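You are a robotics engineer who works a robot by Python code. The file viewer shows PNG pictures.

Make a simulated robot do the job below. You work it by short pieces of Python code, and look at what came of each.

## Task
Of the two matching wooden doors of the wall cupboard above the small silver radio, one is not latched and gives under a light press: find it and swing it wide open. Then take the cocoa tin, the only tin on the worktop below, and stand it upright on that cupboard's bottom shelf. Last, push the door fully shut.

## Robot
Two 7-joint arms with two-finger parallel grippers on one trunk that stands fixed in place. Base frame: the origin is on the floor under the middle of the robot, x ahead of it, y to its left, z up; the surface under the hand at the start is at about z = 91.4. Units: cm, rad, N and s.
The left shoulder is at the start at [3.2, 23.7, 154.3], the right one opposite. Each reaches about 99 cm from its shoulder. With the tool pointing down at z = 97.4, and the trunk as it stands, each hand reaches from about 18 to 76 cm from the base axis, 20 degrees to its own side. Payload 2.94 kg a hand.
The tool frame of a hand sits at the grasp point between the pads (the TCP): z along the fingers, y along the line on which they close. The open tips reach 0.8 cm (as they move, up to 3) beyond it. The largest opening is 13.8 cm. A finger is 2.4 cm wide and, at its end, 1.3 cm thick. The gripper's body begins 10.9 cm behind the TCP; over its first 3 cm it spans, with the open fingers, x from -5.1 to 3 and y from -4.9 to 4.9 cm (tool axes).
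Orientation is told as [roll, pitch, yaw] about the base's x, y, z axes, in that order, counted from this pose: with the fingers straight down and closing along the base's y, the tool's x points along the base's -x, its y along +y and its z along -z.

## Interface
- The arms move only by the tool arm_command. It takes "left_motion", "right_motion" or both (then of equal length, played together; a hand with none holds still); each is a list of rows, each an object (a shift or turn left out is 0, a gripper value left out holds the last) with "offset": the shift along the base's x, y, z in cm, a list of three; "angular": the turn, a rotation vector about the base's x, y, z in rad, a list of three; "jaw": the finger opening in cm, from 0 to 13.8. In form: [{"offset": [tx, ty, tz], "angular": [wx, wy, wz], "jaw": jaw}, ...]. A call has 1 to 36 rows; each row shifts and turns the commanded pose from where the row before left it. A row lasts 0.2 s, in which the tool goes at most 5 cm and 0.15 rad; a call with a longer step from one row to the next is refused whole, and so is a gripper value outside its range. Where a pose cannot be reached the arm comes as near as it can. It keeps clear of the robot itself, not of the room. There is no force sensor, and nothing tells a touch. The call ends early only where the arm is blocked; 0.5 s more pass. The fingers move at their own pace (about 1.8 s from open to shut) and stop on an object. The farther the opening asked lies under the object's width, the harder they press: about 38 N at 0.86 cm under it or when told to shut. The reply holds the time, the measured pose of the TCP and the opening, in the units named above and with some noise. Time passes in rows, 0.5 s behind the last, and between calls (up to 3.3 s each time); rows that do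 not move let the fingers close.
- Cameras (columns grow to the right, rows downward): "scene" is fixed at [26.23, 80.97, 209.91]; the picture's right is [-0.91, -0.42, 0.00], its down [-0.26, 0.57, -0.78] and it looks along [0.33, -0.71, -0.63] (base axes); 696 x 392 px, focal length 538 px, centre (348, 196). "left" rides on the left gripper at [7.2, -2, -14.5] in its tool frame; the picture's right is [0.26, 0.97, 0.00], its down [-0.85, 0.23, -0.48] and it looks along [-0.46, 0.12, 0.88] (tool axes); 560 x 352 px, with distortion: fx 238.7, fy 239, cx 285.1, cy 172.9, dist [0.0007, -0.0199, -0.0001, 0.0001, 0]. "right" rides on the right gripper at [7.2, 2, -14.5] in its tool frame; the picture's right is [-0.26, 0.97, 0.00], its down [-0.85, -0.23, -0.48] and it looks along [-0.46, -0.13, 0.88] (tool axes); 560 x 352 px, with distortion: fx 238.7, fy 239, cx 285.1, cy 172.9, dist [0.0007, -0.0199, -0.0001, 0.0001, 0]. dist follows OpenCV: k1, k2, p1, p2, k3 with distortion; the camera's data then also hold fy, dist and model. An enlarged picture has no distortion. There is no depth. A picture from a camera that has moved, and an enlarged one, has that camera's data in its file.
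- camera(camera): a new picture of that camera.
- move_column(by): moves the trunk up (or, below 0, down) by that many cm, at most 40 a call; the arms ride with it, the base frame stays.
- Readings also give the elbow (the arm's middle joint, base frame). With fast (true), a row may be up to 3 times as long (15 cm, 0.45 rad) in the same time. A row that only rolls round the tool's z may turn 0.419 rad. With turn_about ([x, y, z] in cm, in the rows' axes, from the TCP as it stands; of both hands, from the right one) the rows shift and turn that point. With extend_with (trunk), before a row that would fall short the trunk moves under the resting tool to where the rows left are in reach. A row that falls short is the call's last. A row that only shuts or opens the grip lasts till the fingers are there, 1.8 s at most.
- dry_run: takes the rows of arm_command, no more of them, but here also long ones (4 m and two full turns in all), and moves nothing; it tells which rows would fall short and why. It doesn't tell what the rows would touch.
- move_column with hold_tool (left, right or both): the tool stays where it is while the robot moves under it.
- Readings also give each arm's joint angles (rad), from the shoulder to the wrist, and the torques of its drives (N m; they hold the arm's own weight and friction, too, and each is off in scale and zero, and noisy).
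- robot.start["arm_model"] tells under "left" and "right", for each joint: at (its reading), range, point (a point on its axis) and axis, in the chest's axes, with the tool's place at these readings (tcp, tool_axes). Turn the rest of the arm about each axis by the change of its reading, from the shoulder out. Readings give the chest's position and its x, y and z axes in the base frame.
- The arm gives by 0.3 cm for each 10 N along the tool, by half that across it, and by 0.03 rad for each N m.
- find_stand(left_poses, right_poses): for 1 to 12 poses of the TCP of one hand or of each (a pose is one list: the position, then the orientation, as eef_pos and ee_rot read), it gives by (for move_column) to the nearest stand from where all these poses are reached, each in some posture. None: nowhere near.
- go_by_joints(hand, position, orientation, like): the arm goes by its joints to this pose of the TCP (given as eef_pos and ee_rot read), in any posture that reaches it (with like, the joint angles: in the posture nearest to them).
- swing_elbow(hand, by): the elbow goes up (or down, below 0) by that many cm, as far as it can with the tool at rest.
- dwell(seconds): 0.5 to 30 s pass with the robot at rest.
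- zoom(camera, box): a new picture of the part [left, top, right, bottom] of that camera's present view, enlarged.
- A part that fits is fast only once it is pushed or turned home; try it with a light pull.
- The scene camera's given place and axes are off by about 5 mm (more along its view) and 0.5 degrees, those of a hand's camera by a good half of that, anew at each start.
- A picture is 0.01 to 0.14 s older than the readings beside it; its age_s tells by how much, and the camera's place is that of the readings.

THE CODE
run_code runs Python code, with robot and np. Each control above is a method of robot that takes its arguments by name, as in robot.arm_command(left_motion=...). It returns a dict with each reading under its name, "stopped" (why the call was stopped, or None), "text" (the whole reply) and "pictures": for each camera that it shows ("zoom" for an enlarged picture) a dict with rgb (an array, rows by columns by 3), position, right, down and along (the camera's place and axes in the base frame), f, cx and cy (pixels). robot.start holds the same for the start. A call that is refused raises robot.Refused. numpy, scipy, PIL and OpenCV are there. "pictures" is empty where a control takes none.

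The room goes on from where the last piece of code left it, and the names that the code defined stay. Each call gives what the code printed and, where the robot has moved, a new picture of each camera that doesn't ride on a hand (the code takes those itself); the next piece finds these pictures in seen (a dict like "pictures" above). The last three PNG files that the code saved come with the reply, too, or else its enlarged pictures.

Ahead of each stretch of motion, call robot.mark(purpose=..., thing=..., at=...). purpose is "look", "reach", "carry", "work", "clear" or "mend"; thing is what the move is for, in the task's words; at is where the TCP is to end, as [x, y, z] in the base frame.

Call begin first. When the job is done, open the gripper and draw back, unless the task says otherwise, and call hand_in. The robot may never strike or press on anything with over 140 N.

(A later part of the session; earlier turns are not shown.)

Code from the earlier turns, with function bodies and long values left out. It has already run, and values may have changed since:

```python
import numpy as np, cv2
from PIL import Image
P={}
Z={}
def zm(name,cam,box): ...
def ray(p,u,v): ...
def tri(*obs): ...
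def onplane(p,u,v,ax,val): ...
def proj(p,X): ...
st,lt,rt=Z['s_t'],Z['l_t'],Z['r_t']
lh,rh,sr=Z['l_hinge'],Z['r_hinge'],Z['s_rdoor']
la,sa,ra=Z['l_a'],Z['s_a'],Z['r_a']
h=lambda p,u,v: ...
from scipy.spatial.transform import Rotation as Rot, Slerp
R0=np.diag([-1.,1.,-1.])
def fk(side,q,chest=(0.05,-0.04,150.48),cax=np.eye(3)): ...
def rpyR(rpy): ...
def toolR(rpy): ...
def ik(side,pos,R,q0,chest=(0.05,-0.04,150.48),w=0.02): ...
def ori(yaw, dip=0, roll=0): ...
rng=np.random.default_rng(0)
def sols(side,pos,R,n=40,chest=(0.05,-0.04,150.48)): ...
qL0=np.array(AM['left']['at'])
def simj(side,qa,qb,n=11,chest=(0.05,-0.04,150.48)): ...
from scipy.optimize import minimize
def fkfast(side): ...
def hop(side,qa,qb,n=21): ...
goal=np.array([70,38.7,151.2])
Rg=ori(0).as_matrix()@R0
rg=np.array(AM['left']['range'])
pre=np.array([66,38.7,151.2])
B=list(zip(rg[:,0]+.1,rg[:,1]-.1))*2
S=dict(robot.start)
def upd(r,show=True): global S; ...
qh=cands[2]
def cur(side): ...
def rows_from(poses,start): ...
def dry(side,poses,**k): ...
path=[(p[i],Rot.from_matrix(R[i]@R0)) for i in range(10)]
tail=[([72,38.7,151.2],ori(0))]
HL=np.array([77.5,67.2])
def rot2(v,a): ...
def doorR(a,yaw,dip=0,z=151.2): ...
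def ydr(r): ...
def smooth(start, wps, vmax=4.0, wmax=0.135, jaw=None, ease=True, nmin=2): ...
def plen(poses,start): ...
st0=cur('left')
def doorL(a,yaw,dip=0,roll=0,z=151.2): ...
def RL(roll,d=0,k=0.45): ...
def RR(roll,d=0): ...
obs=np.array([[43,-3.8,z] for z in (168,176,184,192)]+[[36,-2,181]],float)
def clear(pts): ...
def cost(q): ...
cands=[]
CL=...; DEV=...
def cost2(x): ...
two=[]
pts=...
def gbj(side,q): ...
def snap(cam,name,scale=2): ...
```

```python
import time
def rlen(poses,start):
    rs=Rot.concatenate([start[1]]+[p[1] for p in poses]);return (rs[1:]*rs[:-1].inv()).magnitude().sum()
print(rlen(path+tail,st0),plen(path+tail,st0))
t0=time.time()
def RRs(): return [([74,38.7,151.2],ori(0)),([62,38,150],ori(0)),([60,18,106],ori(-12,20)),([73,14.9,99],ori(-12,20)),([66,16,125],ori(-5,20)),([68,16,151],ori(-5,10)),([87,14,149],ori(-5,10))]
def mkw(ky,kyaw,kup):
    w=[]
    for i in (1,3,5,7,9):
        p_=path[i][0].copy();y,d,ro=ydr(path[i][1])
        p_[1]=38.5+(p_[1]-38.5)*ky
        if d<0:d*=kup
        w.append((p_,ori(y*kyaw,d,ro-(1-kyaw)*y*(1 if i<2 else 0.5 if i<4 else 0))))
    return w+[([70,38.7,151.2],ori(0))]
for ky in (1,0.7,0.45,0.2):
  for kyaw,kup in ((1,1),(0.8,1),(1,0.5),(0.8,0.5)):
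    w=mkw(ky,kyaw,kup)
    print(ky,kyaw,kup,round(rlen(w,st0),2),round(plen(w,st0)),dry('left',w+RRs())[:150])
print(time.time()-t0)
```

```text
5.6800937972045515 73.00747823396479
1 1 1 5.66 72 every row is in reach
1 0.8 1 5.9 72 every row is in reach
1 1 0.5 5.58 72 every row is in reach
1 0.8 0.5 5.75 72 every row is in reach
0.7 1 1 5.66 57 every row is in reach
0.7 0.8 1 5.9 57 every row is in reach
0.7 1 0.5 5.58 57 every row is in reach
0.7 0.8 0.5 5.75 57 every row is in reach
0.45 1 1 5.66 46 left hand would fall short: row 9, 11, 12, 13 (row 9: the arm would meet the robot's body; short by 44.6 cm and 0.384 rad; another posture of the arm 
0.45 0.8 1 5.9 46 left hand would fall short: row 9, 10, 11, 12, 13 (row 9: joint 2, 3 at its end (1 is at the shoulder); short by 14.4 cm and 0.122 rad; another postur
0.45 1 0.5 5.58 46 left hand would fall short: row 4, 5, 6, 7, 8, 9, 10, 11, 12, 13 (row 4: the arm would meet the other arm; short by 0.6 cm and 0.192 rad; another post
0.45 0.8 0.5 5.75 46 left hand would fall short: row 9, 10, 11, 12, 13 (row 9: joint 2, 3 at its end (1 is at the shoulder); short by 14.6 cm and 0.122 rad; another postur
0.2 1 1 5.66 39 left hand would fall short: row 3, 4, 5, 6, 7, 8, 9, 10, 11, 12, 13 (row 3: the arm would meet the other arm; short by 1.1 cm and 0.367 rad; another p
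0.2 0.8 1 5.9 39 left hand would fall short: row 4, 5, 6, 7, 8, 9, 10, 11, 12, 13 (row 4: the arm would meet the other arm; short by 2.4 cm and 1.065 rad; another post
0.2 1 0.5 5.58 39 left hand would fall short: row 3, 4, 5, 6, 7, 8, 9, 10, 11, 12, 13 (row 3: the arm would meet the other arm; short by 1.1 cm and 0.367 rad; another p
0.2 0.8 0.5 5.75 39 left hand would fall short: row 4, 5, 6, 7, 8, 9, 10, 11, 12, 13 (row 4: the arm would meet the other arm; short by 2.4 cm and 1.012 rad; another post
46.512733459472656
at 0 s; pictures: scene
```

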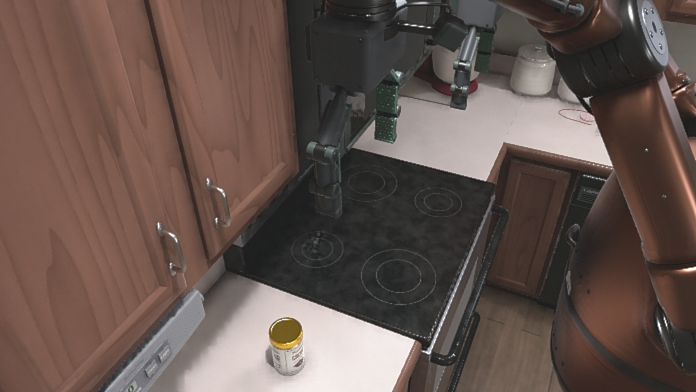

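```python
w=mkw(0.8,1,0.6)[:-1]+[([67.5,41.5,152],ori(9,-7,-7))]
for x in w: print(np.round(x[0],0),ydr(x[1]))
ps=smooth(cur('left'),w,wmax=0.1495,ease=False)
print(len(ps),rlen(ps,st0))
if len(ps)>36:
    ps=ps[:36]
for i in range(len(ps)): ps[i][2]=13.8 if i<22 else max(3.0,13.8-(i-21)*1.1)
print(ps[-1][0].round(1),ydr(ps[-1][1]),max(p[0][0] for p in ps))
t1=dry('left',ps);print(t1)
t2=dry('left',ps[1::2]+[([70,38.7,151.2],ori(0))]+RRs());print(t2)
def move(side,poses,start=None,**k):
    rows=rows_from(poses,start if start is not None else cur(side))
    r=upd(robot.arm_command(**{side+'_motion':rows},**k))
    CMD[side]=(np.array(poses[-1][0],float),poses[-1][1])
    print('aim',np.round(poses[-1][0],2),'err',(cur(side)[0]-poses[-1][0]).round(2),'ang err',round((cur(side)[1]*poses[-1][1].inv()).magnitude(),3))
    return r
CMD={}
if t1.startswith('every') and t2.startswith('every'):
    robot.mark(purpose='reach',thing='left cupboard door',at=[73,38.7,151.2])
    r=move('left',ps);print(r['text']);snap('left','l1')
```

```text
[ 54.  49. 166.] [ 85.  61. 122.]
[ 59.  58. 161.] [ 85.  30. 165.]
[ 61.  63. 160.] [  80.    0. -148.]
[ 63.  60. 159.] [ 64. -16. -92.]
[ 64.  52. 154.] [ 28. -25. -21.]
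[ 68.  42. 152.] [ 9. -7. -7.]
37 5.407060335356677
[ 66.2  45.  152.6] [ 14. -13. -10.] 66.21063813078449
every row is in reach
every row is in reach
stopped None t 8.4
left [66.05, 44.96, 152.62] [-2.482, -1.281, 2.712] 3.03 q [0.454, 0.173, 0.26, 2.094, -0.124, -0.773, 0.321] el [21.98, 30.52, 119.14]
right [43.11, -3.78, 166.79] [0.0, 0.001, -0.001] 13.8 q [2.224, 0.834, -1.4, 1.285, -0.911, 1.923, -2.101] el [30.23, -33.16, 178.33]
chest [0.05, -0.02, 150.52]
aim [ 66.21  45.02 152.58] err [-0.16 -0.06  0.04] ang err 0.001
time: 8.4
left_eef_pos: [66.05, 44.96, 152.62]
left_ee_rot: [-2.482, -1.281, 2.712]
left_opening: 3.03
left_joint angles: [0.454, 0.173, 0.26, 2.094, -0.124, -0.773, 0.321]
left_joint torques: [16.84, 6.01, 0.1, 7.14, -0.73, 1.35, 0.19]
left_elbow: [21.98, 30.52, 119.14]
right_eef_pos: [43.11, -3.78, 166.79]
right_ee_rot: [0.0, 0.001, -0.001]
right_opening: 13.8
right_joint angles: [2.224, 0.834, -1.4, 1.285, -0.911, 1.923, -2.101]
right_joint torques: [20.75, 5.1, 5.78, -3.68, 1.36, 0.12, -0.05]
right_elbow: [30.23, -33.16, 178.33]
left joints allow a turn about the tool's z of: [5.411, -3.84]
trunk travel left (down, up): [-67.5, 5.9]
chest position: [0.05, -0.02, 150.52]
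chest axes: [[1.0, 0.0, -0.0012], [0.0, 1.0, -0.0002], [0.0012, 0.0002, 1.0]]
at 8 s; pictures: scene, l1.png
```

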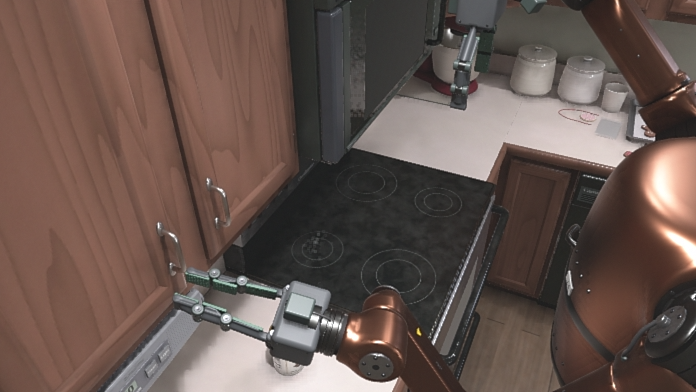

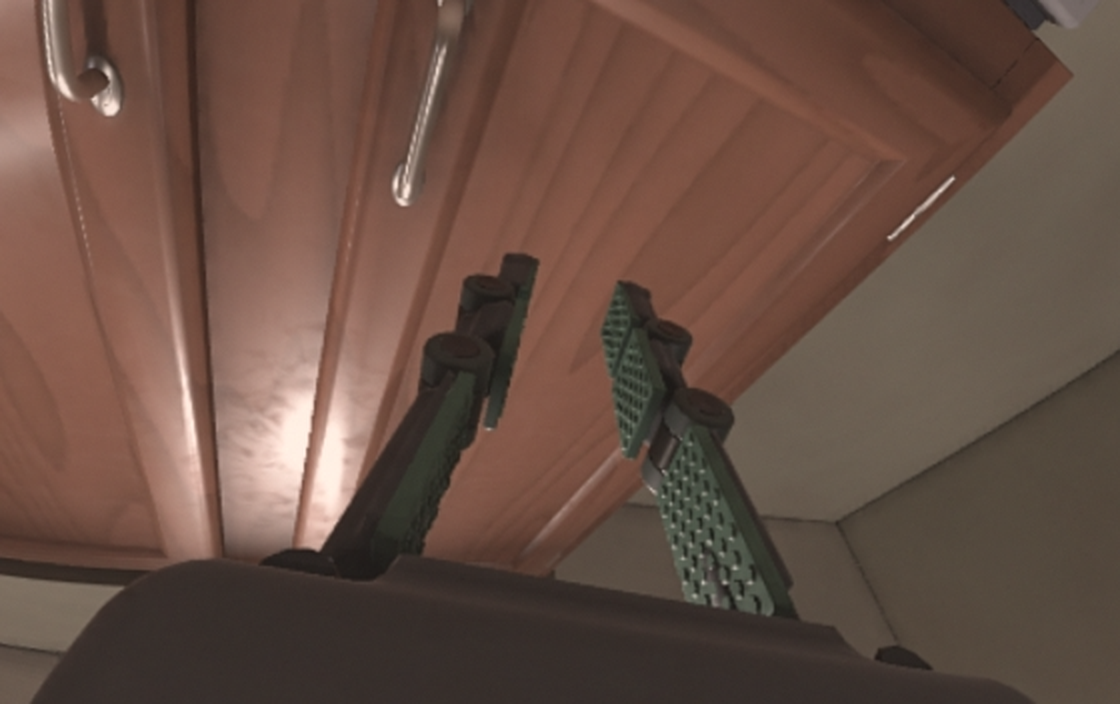

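```python
def zm2(name,cam,box,sc=2):
    r=robot.zoom(camera=cam,box=box); p=dict(r['pictures']['zoom'])
    im=Image.fromarray(p['rgb']);im=im.resize((im.width*sc,im.height*sc),Image.BICUBIC);im.save(name+'.png')
    p['raw']=p['rgb'];p['rgb']=np.array(im);p['f']*=sc;p['cx']=p['cx']*sc+(sc-1)/2;p['cy']=p['cy']*sc+(sc-1)/2
    Z[name]=p;return p
zm2('s1','scene',[140,215,256,325]);zm2('l1a','left',[230,110,350,185]);zm2('l1b','left',[10,0,260,120])
```

```text
at 8 s; pictures: s1.png, l1a.png, l1b.png
```

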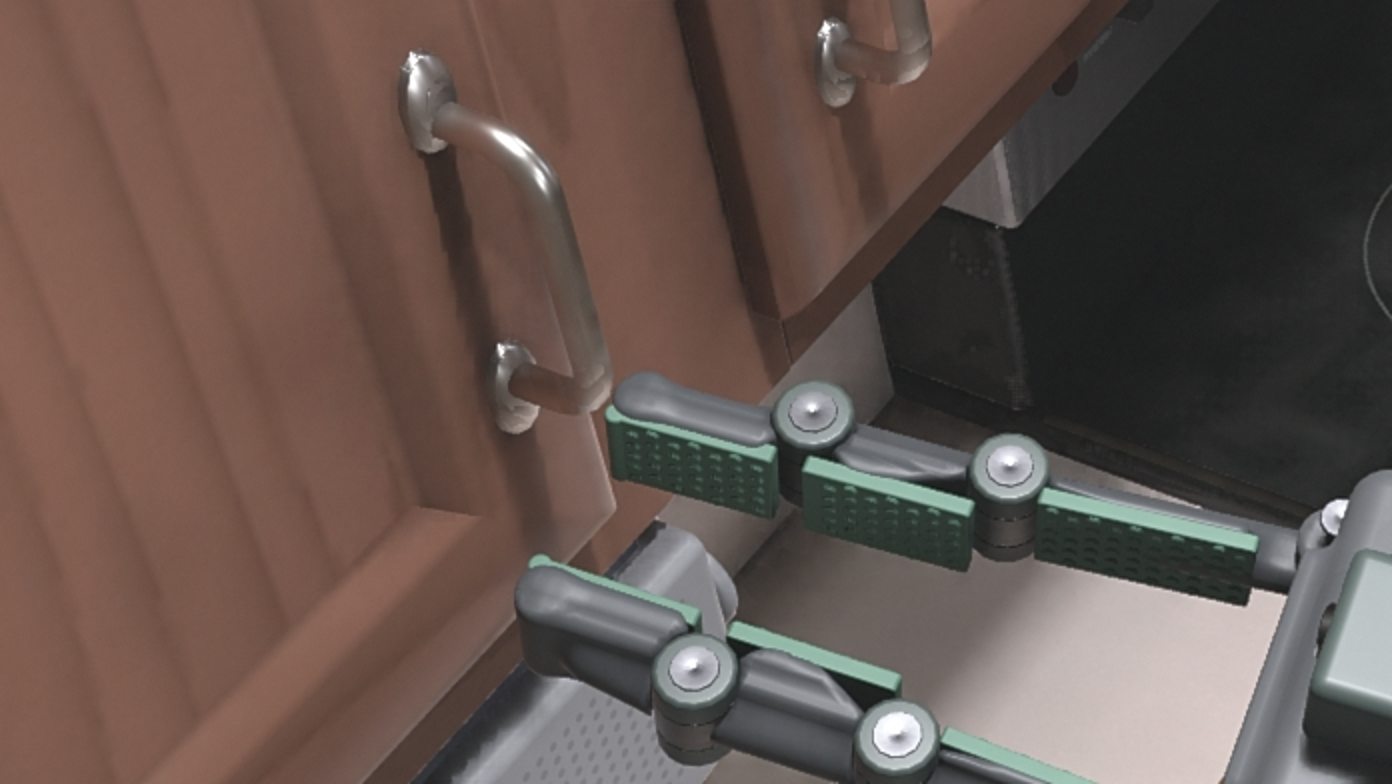

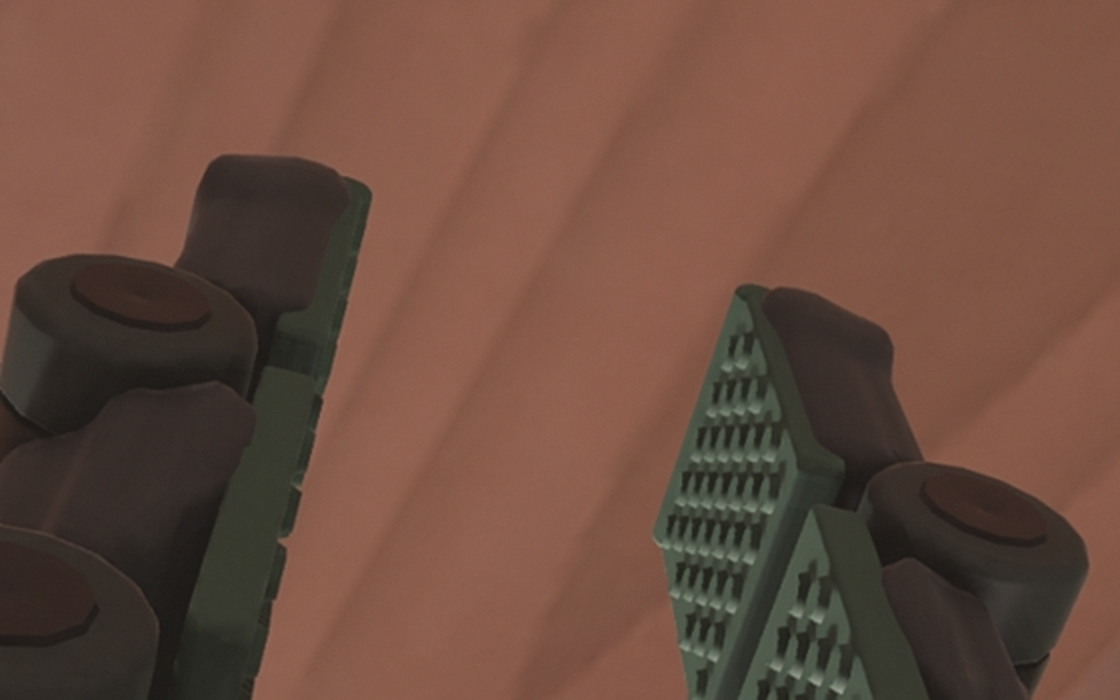

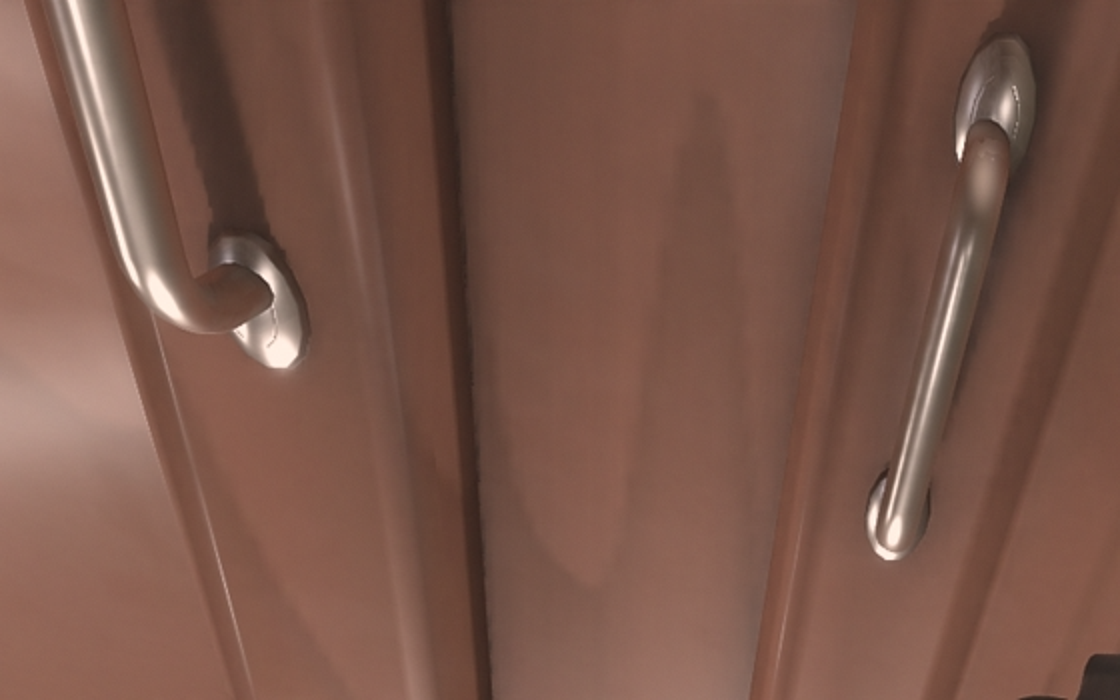

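```python
s1,l1a,l1b=Z['s1'],Z['l1a'],Z['l1b']
pT,rT=cur('left');RT=rT.as_matrix()@R0
tool=lambda X:(RT.T@(np.array(X)-pT)).round(2)
# lower tip corner of the right-hand (y-) pad
X,e=tri((s1,614,478),(l1a,369,188));print(tool(X),e)
def ontoolplane(p,u,v,ax,val):
    o,d=ray(p,u,v);o=RT.T@(o-pT);d=RT.T@d;return (o+d*(val-o[ax])/d[ax]).round(2)
print('y+ pad lower tip',ontoolplane(l1a,740,287,1,1.6),ontoolplane(l1a,740,287,0,1.2),'upper',ontoolplane(l1a,654,540,1,1.6))
print('y- pad lower tip',ontoolplane(l1a,369,186,0,1.2))
print('scene: y- pad upper tip',ontoolplane(s1,608,412,0,-1.2),ontoolplane(s1,608,412,1,-1.6),' y+ pad',ontoolplane(s1,537,555,0,-1.2))
print('L top tip',tri((l1b,889,558),h(sa,425,357)),tri((l1b,889,558),h(la,838,643)))
print('L bottom low tip',tri((l1b,1010,34),(s1,517,432)),tri((l1b,1010,34),h(ra,664,173)))
print('R top tip',tri((l1b,283,367),h(sa,761,60)),tri((l1b,283,367),h(la,169,519)),tri((l1b,283,367),h(ra,573,597)))
# bar axis: planes through the bar's image line in two views
def plane(p,a,b):
    o,d1=ray(p,*a);_,d2=ray(p,*b);n=np.cross(d1,d2);return n/np.linalg.norm(n),o
def lineatz(pl,z):
    A=np.array([n[:2] for n,o in pl]);b=np.array([n@o-n[2]*z for n,o in pl]);return np.linalg.lstsq(A,b,rcond=None)[0].round(2)
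print('L bar',lineatz([plane(l1b,(968,250),(915,470)),plane(s1,(552,210),(590,360))],151))
print('R bar',lineatz([plane(l1b,(93,20),(148,250)),plane(sa,(440,100),(451,170))],151))
```

```text
[ 1.28 -1.89  2.51] [0.16, 0.16]
y+ pad lower tip [0.89 1.6  3.84] [1.2  1.41 2.92] upper [-1.69  1.6   3.86]
y- pad lower tip [ 1.2  -1.74  3.04]
scene: y- pad upper tip [-1.2  -2.15  2.55] [-2.28 -1.6   2.25]  y+ pad [-1.2   1.12  2.54]
L top tip (array([ 77.24,  38.7 , 156.67]), [0.2, 0.2]) (array([ 77.54,  38.88, 156.73]), [0.0, 0.0])
L bottom low tip (array([ 77.17,  38.77, 145.44]), [0.03, 0.03]) (array([ 77.83,  38.86, 145.55]), [0.08, 0.08])
R top tip (array([ 77.28,  26.67, 156.63]), [0.2, 0.2]) (array([ 77.6 ,  26.67, 156.71]), [0.04, 0.04]) (array([ 77.47,  26.89, 156.76]), [0.17, 0.17])
L bar [74.02 38.92]
R bar [73.6  27.38]
at 8 s; pictures: none, as the robot has not moved
```

```python
w=[([68.3,39.8,151.4],ori(2,-2,-1.5)),([70.3,38.85,151.1],ori(0))]
ps=smooth(cur('left'),w,vmax=2.5,wmax=0.1,ease=False,jaw=2.6)
ps+=[[np.array([x,38.85,151.1]),ori(0),2.6] for x in (71.8,72.9,73.6)]
for p_ in ps: print(p_[0].round(2),ydr(p_[1]))
robot.mark(purpose='reach',thing='left cupboard door',at=[73.6,38.85,151.1])
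r=move('left',ps);print(r['left_joint torques'])
snap('left','l2');zm2('s2','scene',[120,170,256,300]);zm2('l2a','left',[200,40,380,200])
```

```text
[ 66.17  43.53 152.31] [ 11. -10.  -8.]
[ 66.45  42.21 152.01] [ 8. -8. -6.]
[ 67.08  40.93 151.7 ] [ 5. -5. -3.]
[ 68.47  39.7  151.37] [ 2. -2. -1.]
[ 70.3   38.85 151.1 ] [0. 0. 0.]
[ 71.8   38.85 151.1 ] [0. 0. 0.]
[ 72.9   38.85 151.1 ] [0. 0. 0.]
[ 73.6   38.85 151.1 ] [0. 0. 0.]
stopped None t 10.6
left [73.73, 38.86, 151.06] [0.6, -1.569, -0.601] 2.66 q [0.562, 0.407, 0.113, 1.96, 0.187, -0.962, 0.222] el [25.76, 37.97, 123.49]
right [43.11, -3.78, 166.79] [0.0, 0.001, -0.001] 13.8 q [2.224, 0.834, -1.4, 1.285, -0.911, 1.923, -2.101] el [30.23, -33.16, 178.33]
chest [0.04, -0.02, 150.52]
aim [ 73.6   38.85 151.1 ] err [ 0.13  0.01 -0.04] ang err 0.002
[19.47, 7.7, 3.4, 6.79, -0.96, 1.56, -0.04]
at 11 s; pictures: scene, l2.png, s2.png, l2a.png
```

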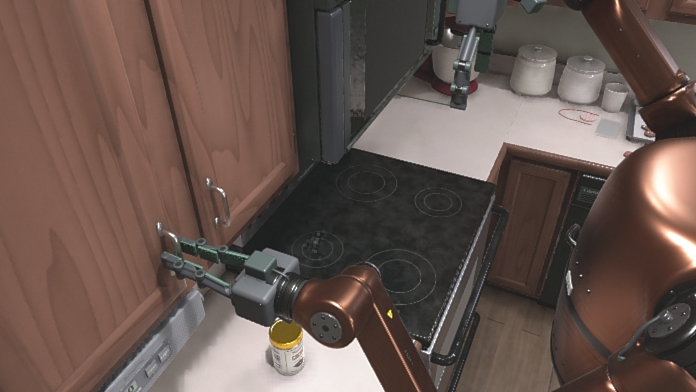

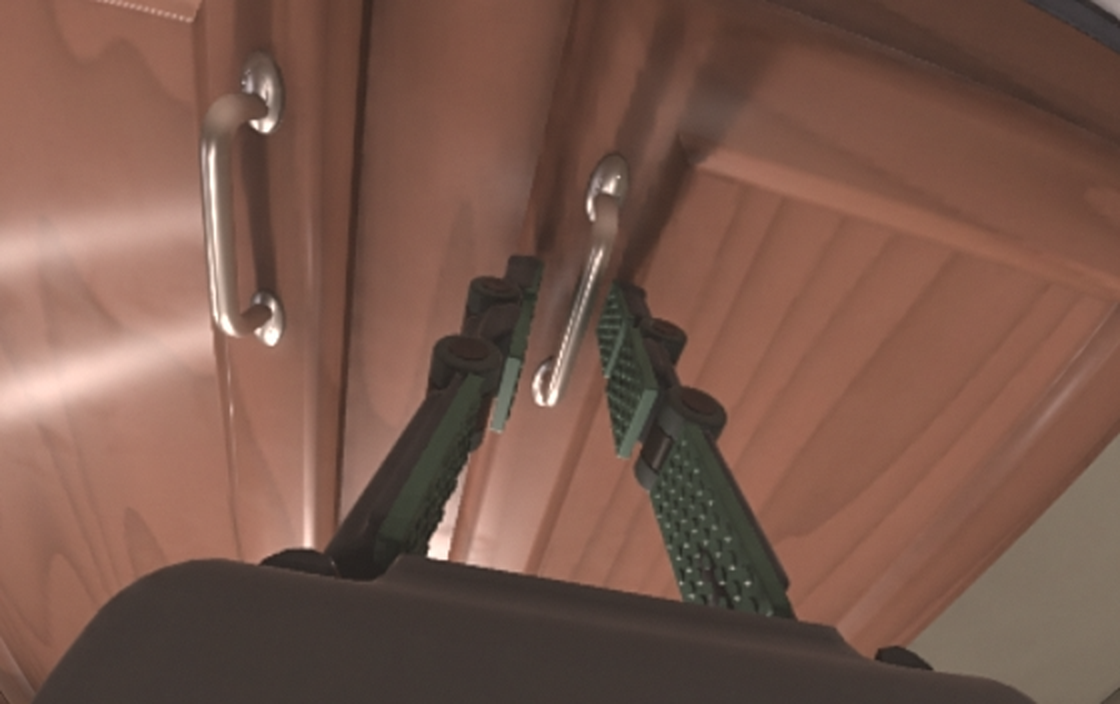

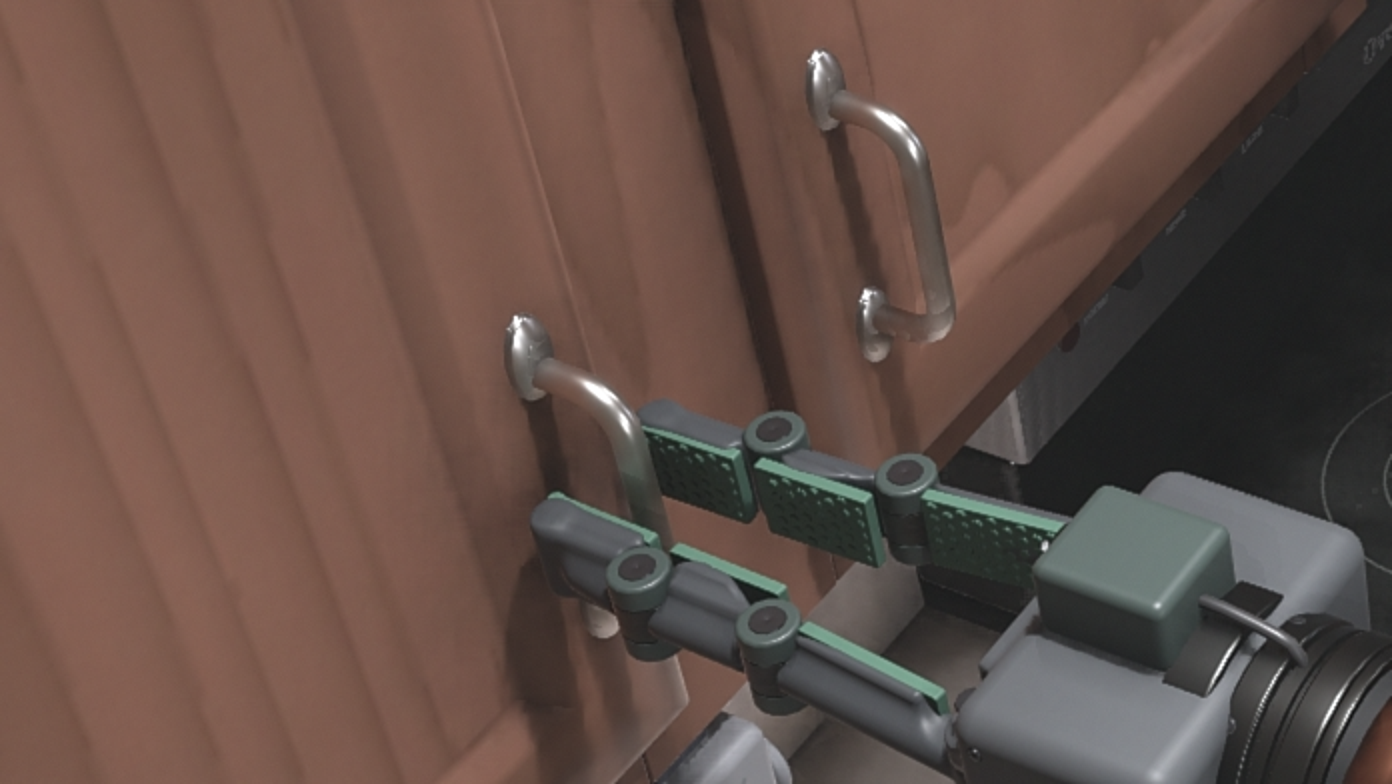

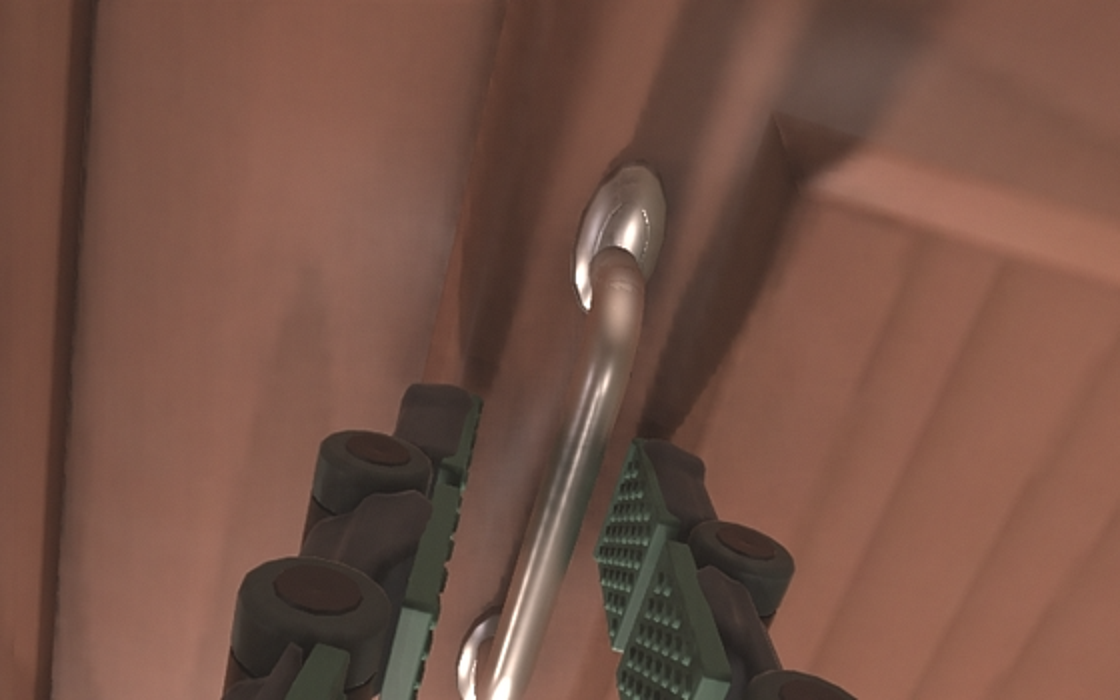

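```python
l2a=Z['l2a'];l2=P['l2']
print('L low tip',tri((l2a,642,160),(l1b,1010,34)),tri((l2a,642,160),h(ra,664,173)),tri((l2a,642,160),(s1,517,432)))
print('L bot upper tip',tri((l2a,587,311),h(la,880,307)))
print('L top tip',tri(h(l2,545,406),h(la,838,643)),tri(h(l2,545,406),(l1b,889,558)))
print('R top tip',tri(h(l2,271,346),h(la,169,519)),tri(h(l2,271,346),(l1b,283,367)))
print('panel corner',tri((l2a,775,114),h(la,984,212)),tri((l2a,798,183),h(la,1016,274)))
print('L bar',lineatz([plane(l2a,(603,380),(520,640)),plane(Z['s2'],(632,440),(650,510))],151))
print('R bar',lineatz([plane(l2,(215.5/2,160/2),(225/2,290/2)),plane(la,(282/2,180/2),(235/2,290/2))],151),lineatz([plane(l2,(215.5/2,160/2),(225/2,290/2)),plane(Z['s2'],(917,180),(937,290))],151))
REF=zm2('ref','scene',[110,130,290,290],1)
def shiftmap(a,b,pts,hw=22):
    A=cv2.cvtColor(a['rgb'],cv2.COLOR_RGB2GRAY).astype(np.float32);Bm=cv2.cvtColor(b['rgb'],cv2.COLOR_RGB2GRAY).astype(np.float32)
    out={}
    for n,X in pts.items():
        u,v=proj(a,X).round().astype(int);m=14
        t=A[v-hw:v+hw,u-hw:u+hw];sr_=Bm[v-hw-m:v+hw+m,u-hw-m:u+hw+m]
        c=cv2.matchTemplate(sr_,t,cv2.TM_CCOEFF_NORMED);j,i=np.unravel_index(c.argmax(),c.shape)
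        sub=lambda l_,c_,r_:0.5*(l_-r_)/(l_-2*c_+r_)
        du=i-m+(sub(*c[j,i-1:i+2]) if 0<i<2*m else 0);dv=j-m+(sub(*c[j-1:j+2,i]) if 0<j<2*m else 0)
        g=proj(a,np.array(X)+[1,0,0])-proj(a,X)
        out[n]=(round(float((du*g[0]+dv*g[1])/(g@g)),3),round(du,2),round(dv,2),round(float(c.max()),2))
    return out
HP={'L':[76.5,38.75,155.6],'R':[76.5,26.75,155.6]}
print(shiftmap(REF,zm2('ref2','scene',[110,130,290,290],1),HP))
```

```text
L low tip (array([ 76.04,  38.78, 145.28]), [0.02, 0.02]) (array([ 77.99,  39.04, 145.45]), [0.04, 0.04]) (array([ 77.16,  38.83, 145.4 ]), [0.1, 0.1])
L bot upper tip (array([ 77.43,  38.71, 147.97]), [0.06, 0.06])
L top tip (array([ 77.47,  38.95, 156.77]), [0.09, 0.09]) (array([ 76.21,  38.87, 155.91]), [0.02, 0.02])
R top tip (array([ 77.47,  26.69, 156.82]), [0.03, 0.03]) (array([ 75.69,  27.7 , 155.56]), [0.0, 0.0])
panel corner (array([ 77.52,  40.73, 144.17]), [0.07, 0.07]) (array([ 78.31,  41.71, 145.1 ]), [0.05, 0.05])
L bar [74.06 38.89]
R bar [75.17 26.42] [73.55 27.47]
{'L': (-0.001, np.float64(0.01), np.float64(0.0), 1.0), 'R': (-0.001, np.float64(0.01), np.float64(-0.0), 1.0)}
at 11 s; pictures: ref.png, ref2.png
```

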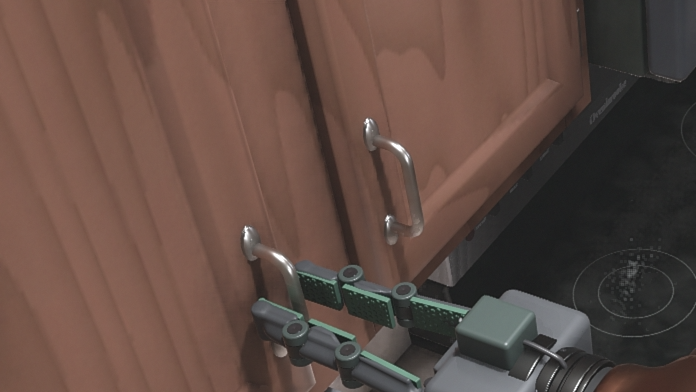

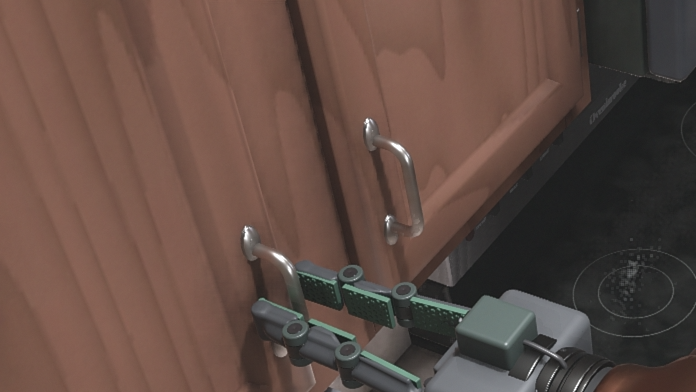

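```python
robot.mark(purpose='work',thing='left cupboard door (light press)',at=[74.95,38.85,151.1])
r=upd(robot.arm_command(left_motion=[{'offset':[d,0,0]} for d in (0.5,0.4,0.3)]))
print(r['left_joint torques'])
print(shiftmap(REF,zm2('p1','scene',[110,130,290,290],1),HP))
zm2('l3a','left',[200,40,380,200]);
```

```text
stopped None t 11.7
left [74.54, 39.01, 151.15] [0.429, -1.569, -0.431] 2.66 q [0.579, 0.407, 0.11, 1.927, 0.187, -0.949, 0.218] el [26.24, 37.56, 124.1]
right [42.82, -3.99, 166.81] [0.002, 0.0, -0.001] 13.8 q [2.224, 0.834, -1.4, 1.285, -0.911, 1.923, -2.101] el [30.48, -33.38, 178.6]
chest [-0.19, 0.12, 150.45]
[20.8, 9.43, 3.65, 6.53, -0.86, 1.88, 0.03]
{'L': (-0.001, np.float64(0.01), np.float64(-0.0), 1.0), 'R': (-0.001, np.float64(0.01), np.float64(0.0), 1.0)}
at 12 s; pictures: scene, p1.png, l3a.png
```

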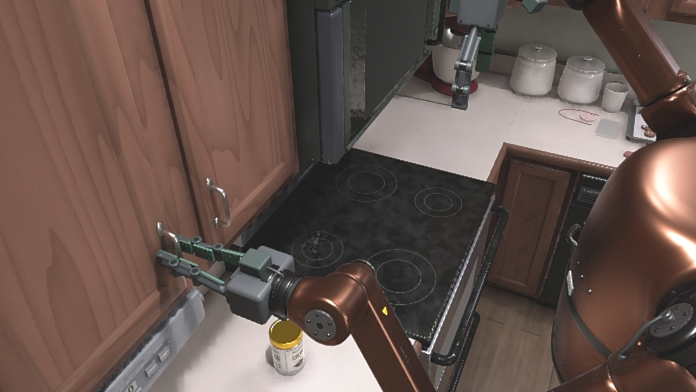

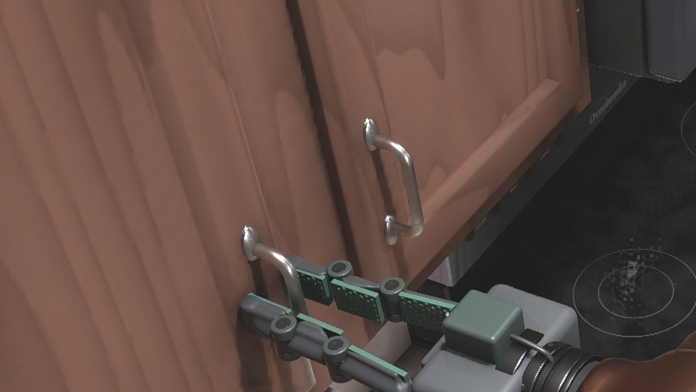

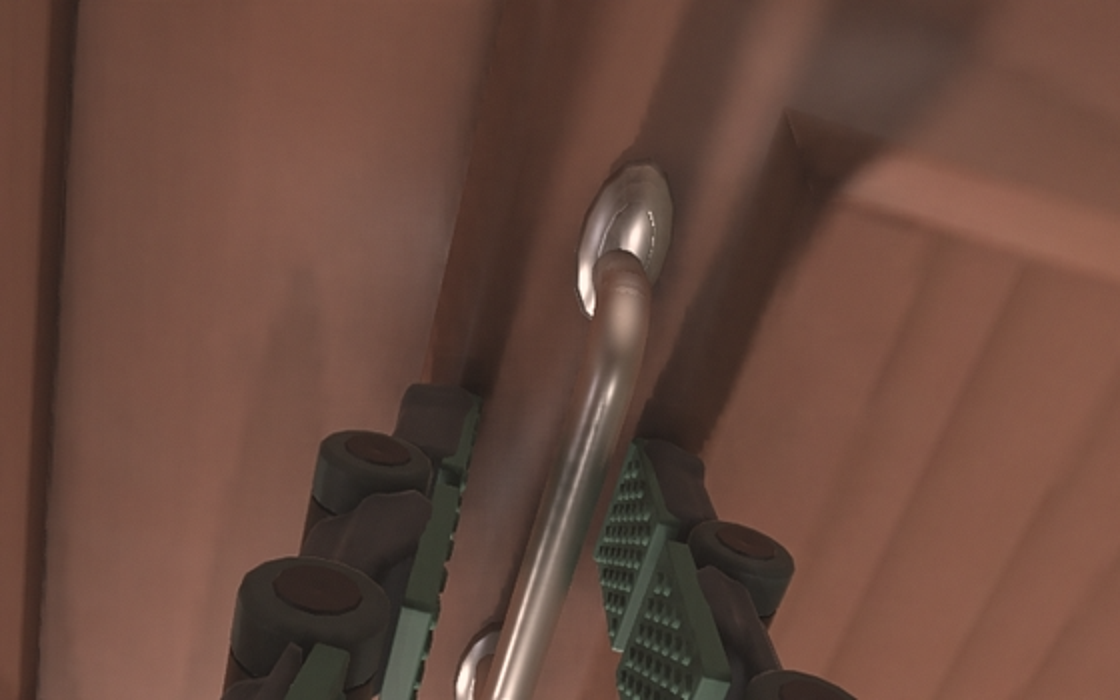

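```python
print('L hinge top',tri((lh,308,195),h(P['l1'],889,239)),'bot',tri((lh,294,154),h(P['l1'],954,178)))
print('R hinge top on x=77.8',onplane(rh,217,264,0,77.8))
print('tin by hand cams',tri((lt,255,189),(rt,287,212)),tri((lt,309,128),(rt,235,134)))
CMD['left']=(np.array([74.94,38.87,151.06]),ori(0))
CMD['right']=(np.array([43.12,-3.79,166.8]),rpyR([0.001,0.001,-0.001]))
def timed(start,wps,ts,jaw=None):
    # waypoints at given row numbers, monotone-cubic in between
    from scipy.interpolate import PchipInterpolator
    t=np.r_[0,ts];Pp=np.array([start[0]]+[w[0] for w in wps],float)
    rv=np.array([[0,0,0]]+[(w[1]*start[1].inv()).as_rotvec() for w in wps])
    u=np.arange(1,ts[-1]+1);pp=PchipInterpolator(t,Pp)(u);rr=Rot.from_rotvec(PchipInterpolator(t,rv)(u))*start[1]
    return [[pp[i],rr[i],(jaw(i+1) if callable(jaw) else jaw)] for i in range(len(u))]
def chk(ps,start):
    rows=rows_from(ps,start);return max(np.linalg.norm(r_['offset']) for r_ in rows).round(2),max(np.linalg.norm(r_['angular']) for r_ in rows).round(3),len(rows)
psL=timed(CMD['left'],[([72.5,38.87,151.0],ori(0)),([67,38,148.5],ori(-1,2)),([61.5,28,128],ori(-7,12)),([61.5,19,108],ori(-12,20)),([62.8,17.3,103.8],ori(-12,20)),([62.8,17.3,103.8],ori(-12,20))],[2,4,10,16,19,26],jaw=lambda i:2.6 if i<5 else min(12.0,2.6+(i-4)*1.2))
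psR=timed(CMD['right'],[([44.5,-2.5,166.3],Rot.from_euler('y',-4,degrees=True)),([56,14,158.5],ori(6,48)),([66,25.3,153],ori(1,19)),([70,26.7,151.9],ori(0,15)),([73.4,26.7,151.4],ori(0,15)),([74.9,26.7,151.4],ori(0,15))],[2,9,15,18,22,26],jaw=lambda i:max(2.6,13.8-max(0,i-2)*1.1))
print(chk(psL,CMD['left']),chk(psR,CMD['right']))
print(robot.dry_run(left_motion=rows_from(psL,CMD['left']),right_motion=rows_from(psR,CMD['right']))['text'])
HR=np.array([77.8,-1.6]);BR=np.array([74.1,26.7])
def doorR(a,yaw,dip=15,d=1.1,z=151.4):
    b=HR+rot2(BR-HR,a);t=b-rot2([d,0],yaw);return ([t[0],t[1],z],ori(yaw,dip))
for yf in (45,55,65):
    print(yf,dry('right',psR[1::2]+[doorR(a,a*yf/90) for a in (0,15,30,45,60,75,90,100)]))
```

```text
L hinge top (array([ 78.54,  68.17, 148.81]), [0.01, 0.01]) bot (array([ 78.28,  68.14, 144.07]), [0.06, 0.06])
R hinge top on x=77.8 [ 77.8   -1.65 149.48]
tin by hand cams (array([ 73.73,  14.67, 106.16]), [0.25, 0.25]) (array([73.51, 14.78, 93.65]), [0.29, 0.29])
(np.float64(4.51), np.float64(0.038), 26) (np.float64(3.67), np.float64(0.112), 26)
every row is in reach
45 right hand would fall short: row 8, 9, 10, 11, 12, 13, 14, 15 (row 8: the arm would meet the other arm; short by 1.9 cm and 0.035 rad; another posture of the arm reaches the last pose; with extend_with the robot looks for a place from which the rows are in reach)
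55 right hand would fall short: row 8, 9, 10, 11, 12, 13, 14, 15 (row 8: the arm would meet the other arm; short by 1.9 cm and 0.035 rad; another posture of the arm reaches the last pose; with extend_with the robot looks for a place from which the rows are in reach)
65 right hand would fall short: row 8, 9, 10, 11, 12, 13, 14 (row 8: the arm would meet the other arm; short by 1.9 cm and 0.035 rad; another posture of the arm reaches the last pose; with extend_with the robot looks for a place from which the rows are in reach)
at 12 s; pictures: scene
```

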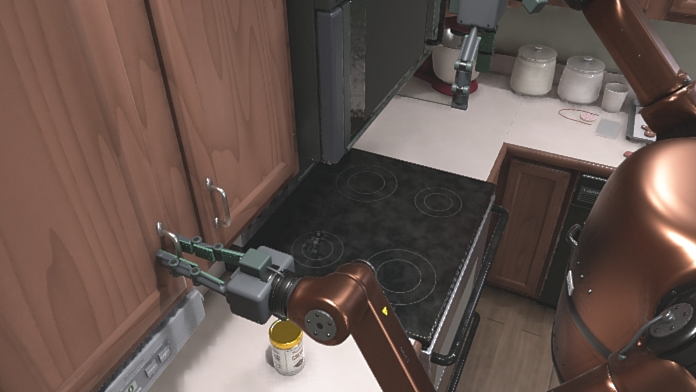

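```python
arc=[doorR(a,a*55/90) for a in (0,15,30,45,60,75,90,100)]
rl=rows_from(psL[1::2],CMD['left'])+[{'offset':[0,0,0]}]*len(arc);rr_=rows_from(psR[1::2]+arc,CMD['right'])
t=robot.dry_run(left_motion=rl,right_motion=rr_)['text'];print(t)
def move2(pl=None,pr=None,**k):
    a={}
    if pl: a['left_motion']=rows_from(pl,CMD['left'])
    if pr: a['right_motion']=rows_from(pr,CMD['right'])
    r=upd(robot.arm_command(**a,**k))
    for sd,ps in (('left',pl),('right',pr)):
        if ps:
            CMD[sd]=(np.array(ps[-1][0],float),ps[-1][1])
            print(sd,'aim',CMD[sd][0].round(2),'err',(cur(sd)[0]-CMD[sd][0]).round(2),'ang err',(cur(sd)[1]*CMD[sd][1].inv()).as_rotvec().round(3),'tq',r[sd+'_joint torques'])
    if r['stopped'] or 'short' in r['text']: print(r['text'])
    return r
if t.startswith('every'):
    robot.mark(purpose='reach',thing='right cupboard door (light press)',at=[74.9,26.7,151.4])
    r=move2(psL,psR)
    print(shiftmap(REF,zm2('p2','scene',[110,130,290,290],1),HP))
    snap('right','r2');snap('left','l4')
```

```text
every row is in reach
stopped None t 17.9
left [62.99, 17.39, 103.82] [0.003, -1.22, -0.21] 11.95 q [-0.023, -0.012, -0.234, 1.662, -0.061, -0.422, 0.045] el [3.92, 23.96, 113.02]
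right [74.21, 26.64, 151.26] [-0.009, -1.309, 0.01] 2.62 q [2.166, -0.087, -1.836, 0.675, -2.035, 1.031, -1.592] el [31.92, -2.25, 165.63]
chest [-0.17, 0.11, 150.45]
left aim [ 62.8  17.3 103.8] err [0.19 0.09 0.02] ang err [0.001 0.001 0.002] tq [10.1, -3.35, -0.33, 10.98, -1.21, 1.31, -0.01]
right aim [ 74.9  26.7 151.4] err [-0.69 -0.06 -0.14] ang err [-0.002 -0.     0.001] tq [23.65, 18.25, 0.83, -7.21, -1.45, -0.38, -0.06]
{'L': (0.0, np.float64(-0.0), np.float64(-0.0), 0.99), 'R': (0.014, np.float64(-0.18), np.float64(-0.01), 0.98)}
at 18 s; pictures: scene, p2.png, r2.png, l4.png
```

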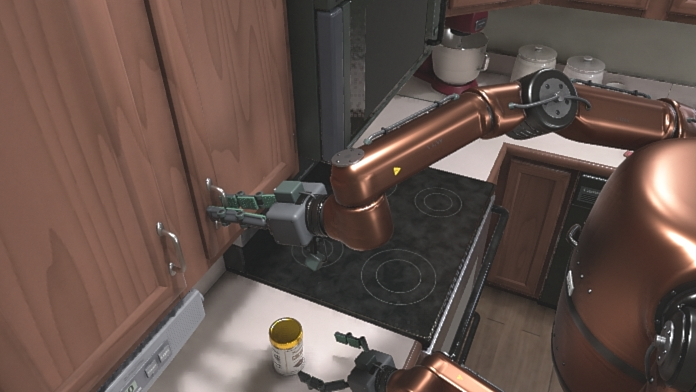

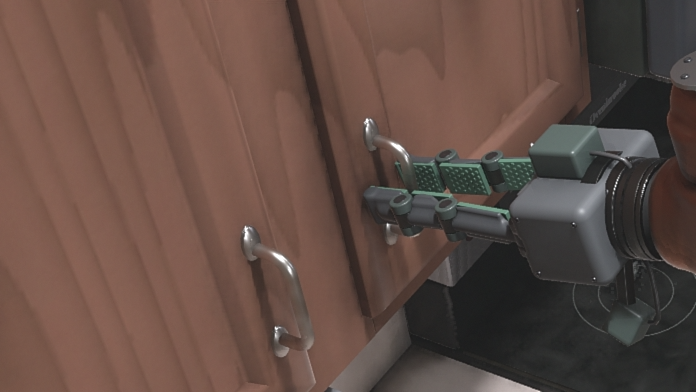

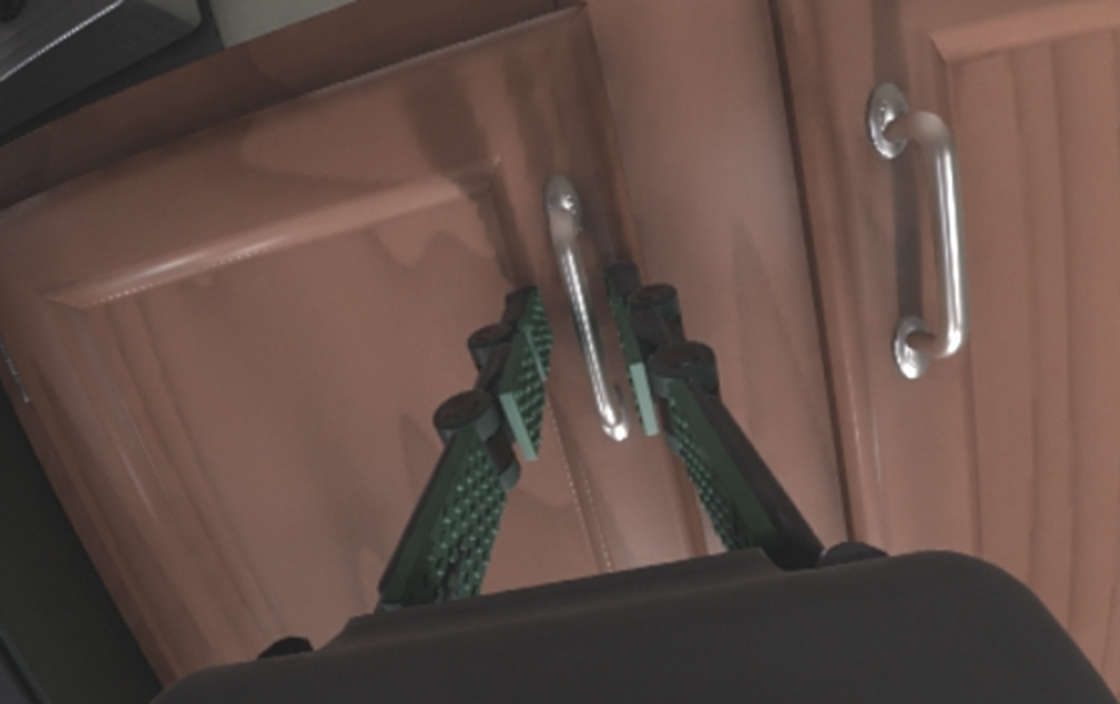

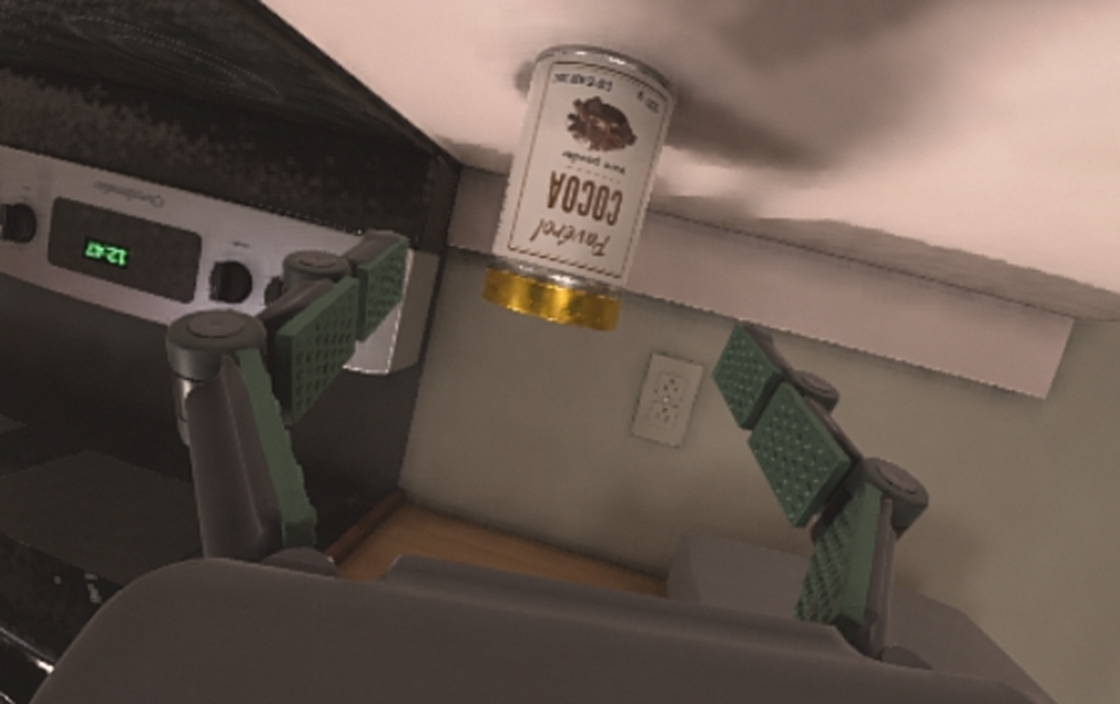

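```python
def jac(side,q,chest):
    p,R,_=fk(side,np.array(q),np.array(chest));J=np.zeros((3,7));tip=p+R[:,2]*2.9
    for i in range(7):
        d=np.array(q,float);d[i]+=1e-4;p2,R2,_=fk(side,d,np.array(chest));J[:,i]=(p2+R2[:,2]*2.9-tip)/1e-4/100
    return J
J=jac('left',[0.579,0.407,0.11,1.927,0.187,-0.949,0.218],[0,0,150.5])
dt=np.array([20.8,9.43,3.65,6.53,-0.86,1.88,0.03])-np.array([19.47,7.7,3.4,6.79,-0.96,1.56,-0.04])
F=np.linalg.lstsq(J.T,dt,rcond=None)[0];print('left press force',F.round(1),(J.T@F).round(2),dt);print(J.round(2))
print(jac('right',S['right_joint angles'],[0,0,150.5]).round(2))
a=robot.zoom(camera='scene',box=[140,170,256,285])['pictures']['zoom']
print(shiftmap(sa,a,{'L':[76.8,38.75,155.6],'R':[77.2,26.75,155.8],'Rcorner':[77.9,29.2,140.5],'Lbot':[76.8,38.75,147]},hw=20))
b=robot.zoom(camera='scene',box=[0,0,200,200])['pictures']['zoom'];stp=Z['s_top']
def dif(a,b,name,g=6):
    d=np.clip(128+g*(b['rgb'].astype(float)-a['rgb'].astype(float)),0,255).astype(np.uint8);Image.fromarray(d).resize((1392,784)).save(name)
dif(sa,a,'d1.png');dif(stp,b,'d2.png');dif(REF,Z['p1'],'d3.png')
```

```text
left press force [3.9 1.5 2.1] [ 1.41  0.77  0.79 -0.28 -0.3   0.49  0.  ] [ 1.33  1.73  0.25 -0.26  0.1   0.32  0.07]
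[[ 0.06 -0.07 -0.11 -0.25  0.05  0.    0.  ]
 [-0.22  0.39  0.57 -0.2  -0.22 -0.06  0.  ]
 [ 0.72  0.24  0.18  0.48 -0.09  0.28  0.  ]]
[[-0.13  0.41 -0.21 -0.25 -0.12 -0.   -0.  ]
 [ 0.22 -0.56  0.31  0.19  0.04 -0.29 -0.  ]
 [ 0.72  0.46  0.01 -0.38 -0.22 -0.01 -0.  ]]
{'L': (0.001, np.float64(-0.02), np.float64(0.02), 0.99), 'R': (0.02, np.float64(-0.3), np.float64(-0.23), 0.95), 'Rcorner': (-0.003, np.float64(0.15), np.float64(-0.26), 0.93), 'Lbot': (-0.001, np.float64(-0.0), np.float64(0.04), 1.0)}
at 18 s; pictures: d1.png, d2.png, d3.png
```

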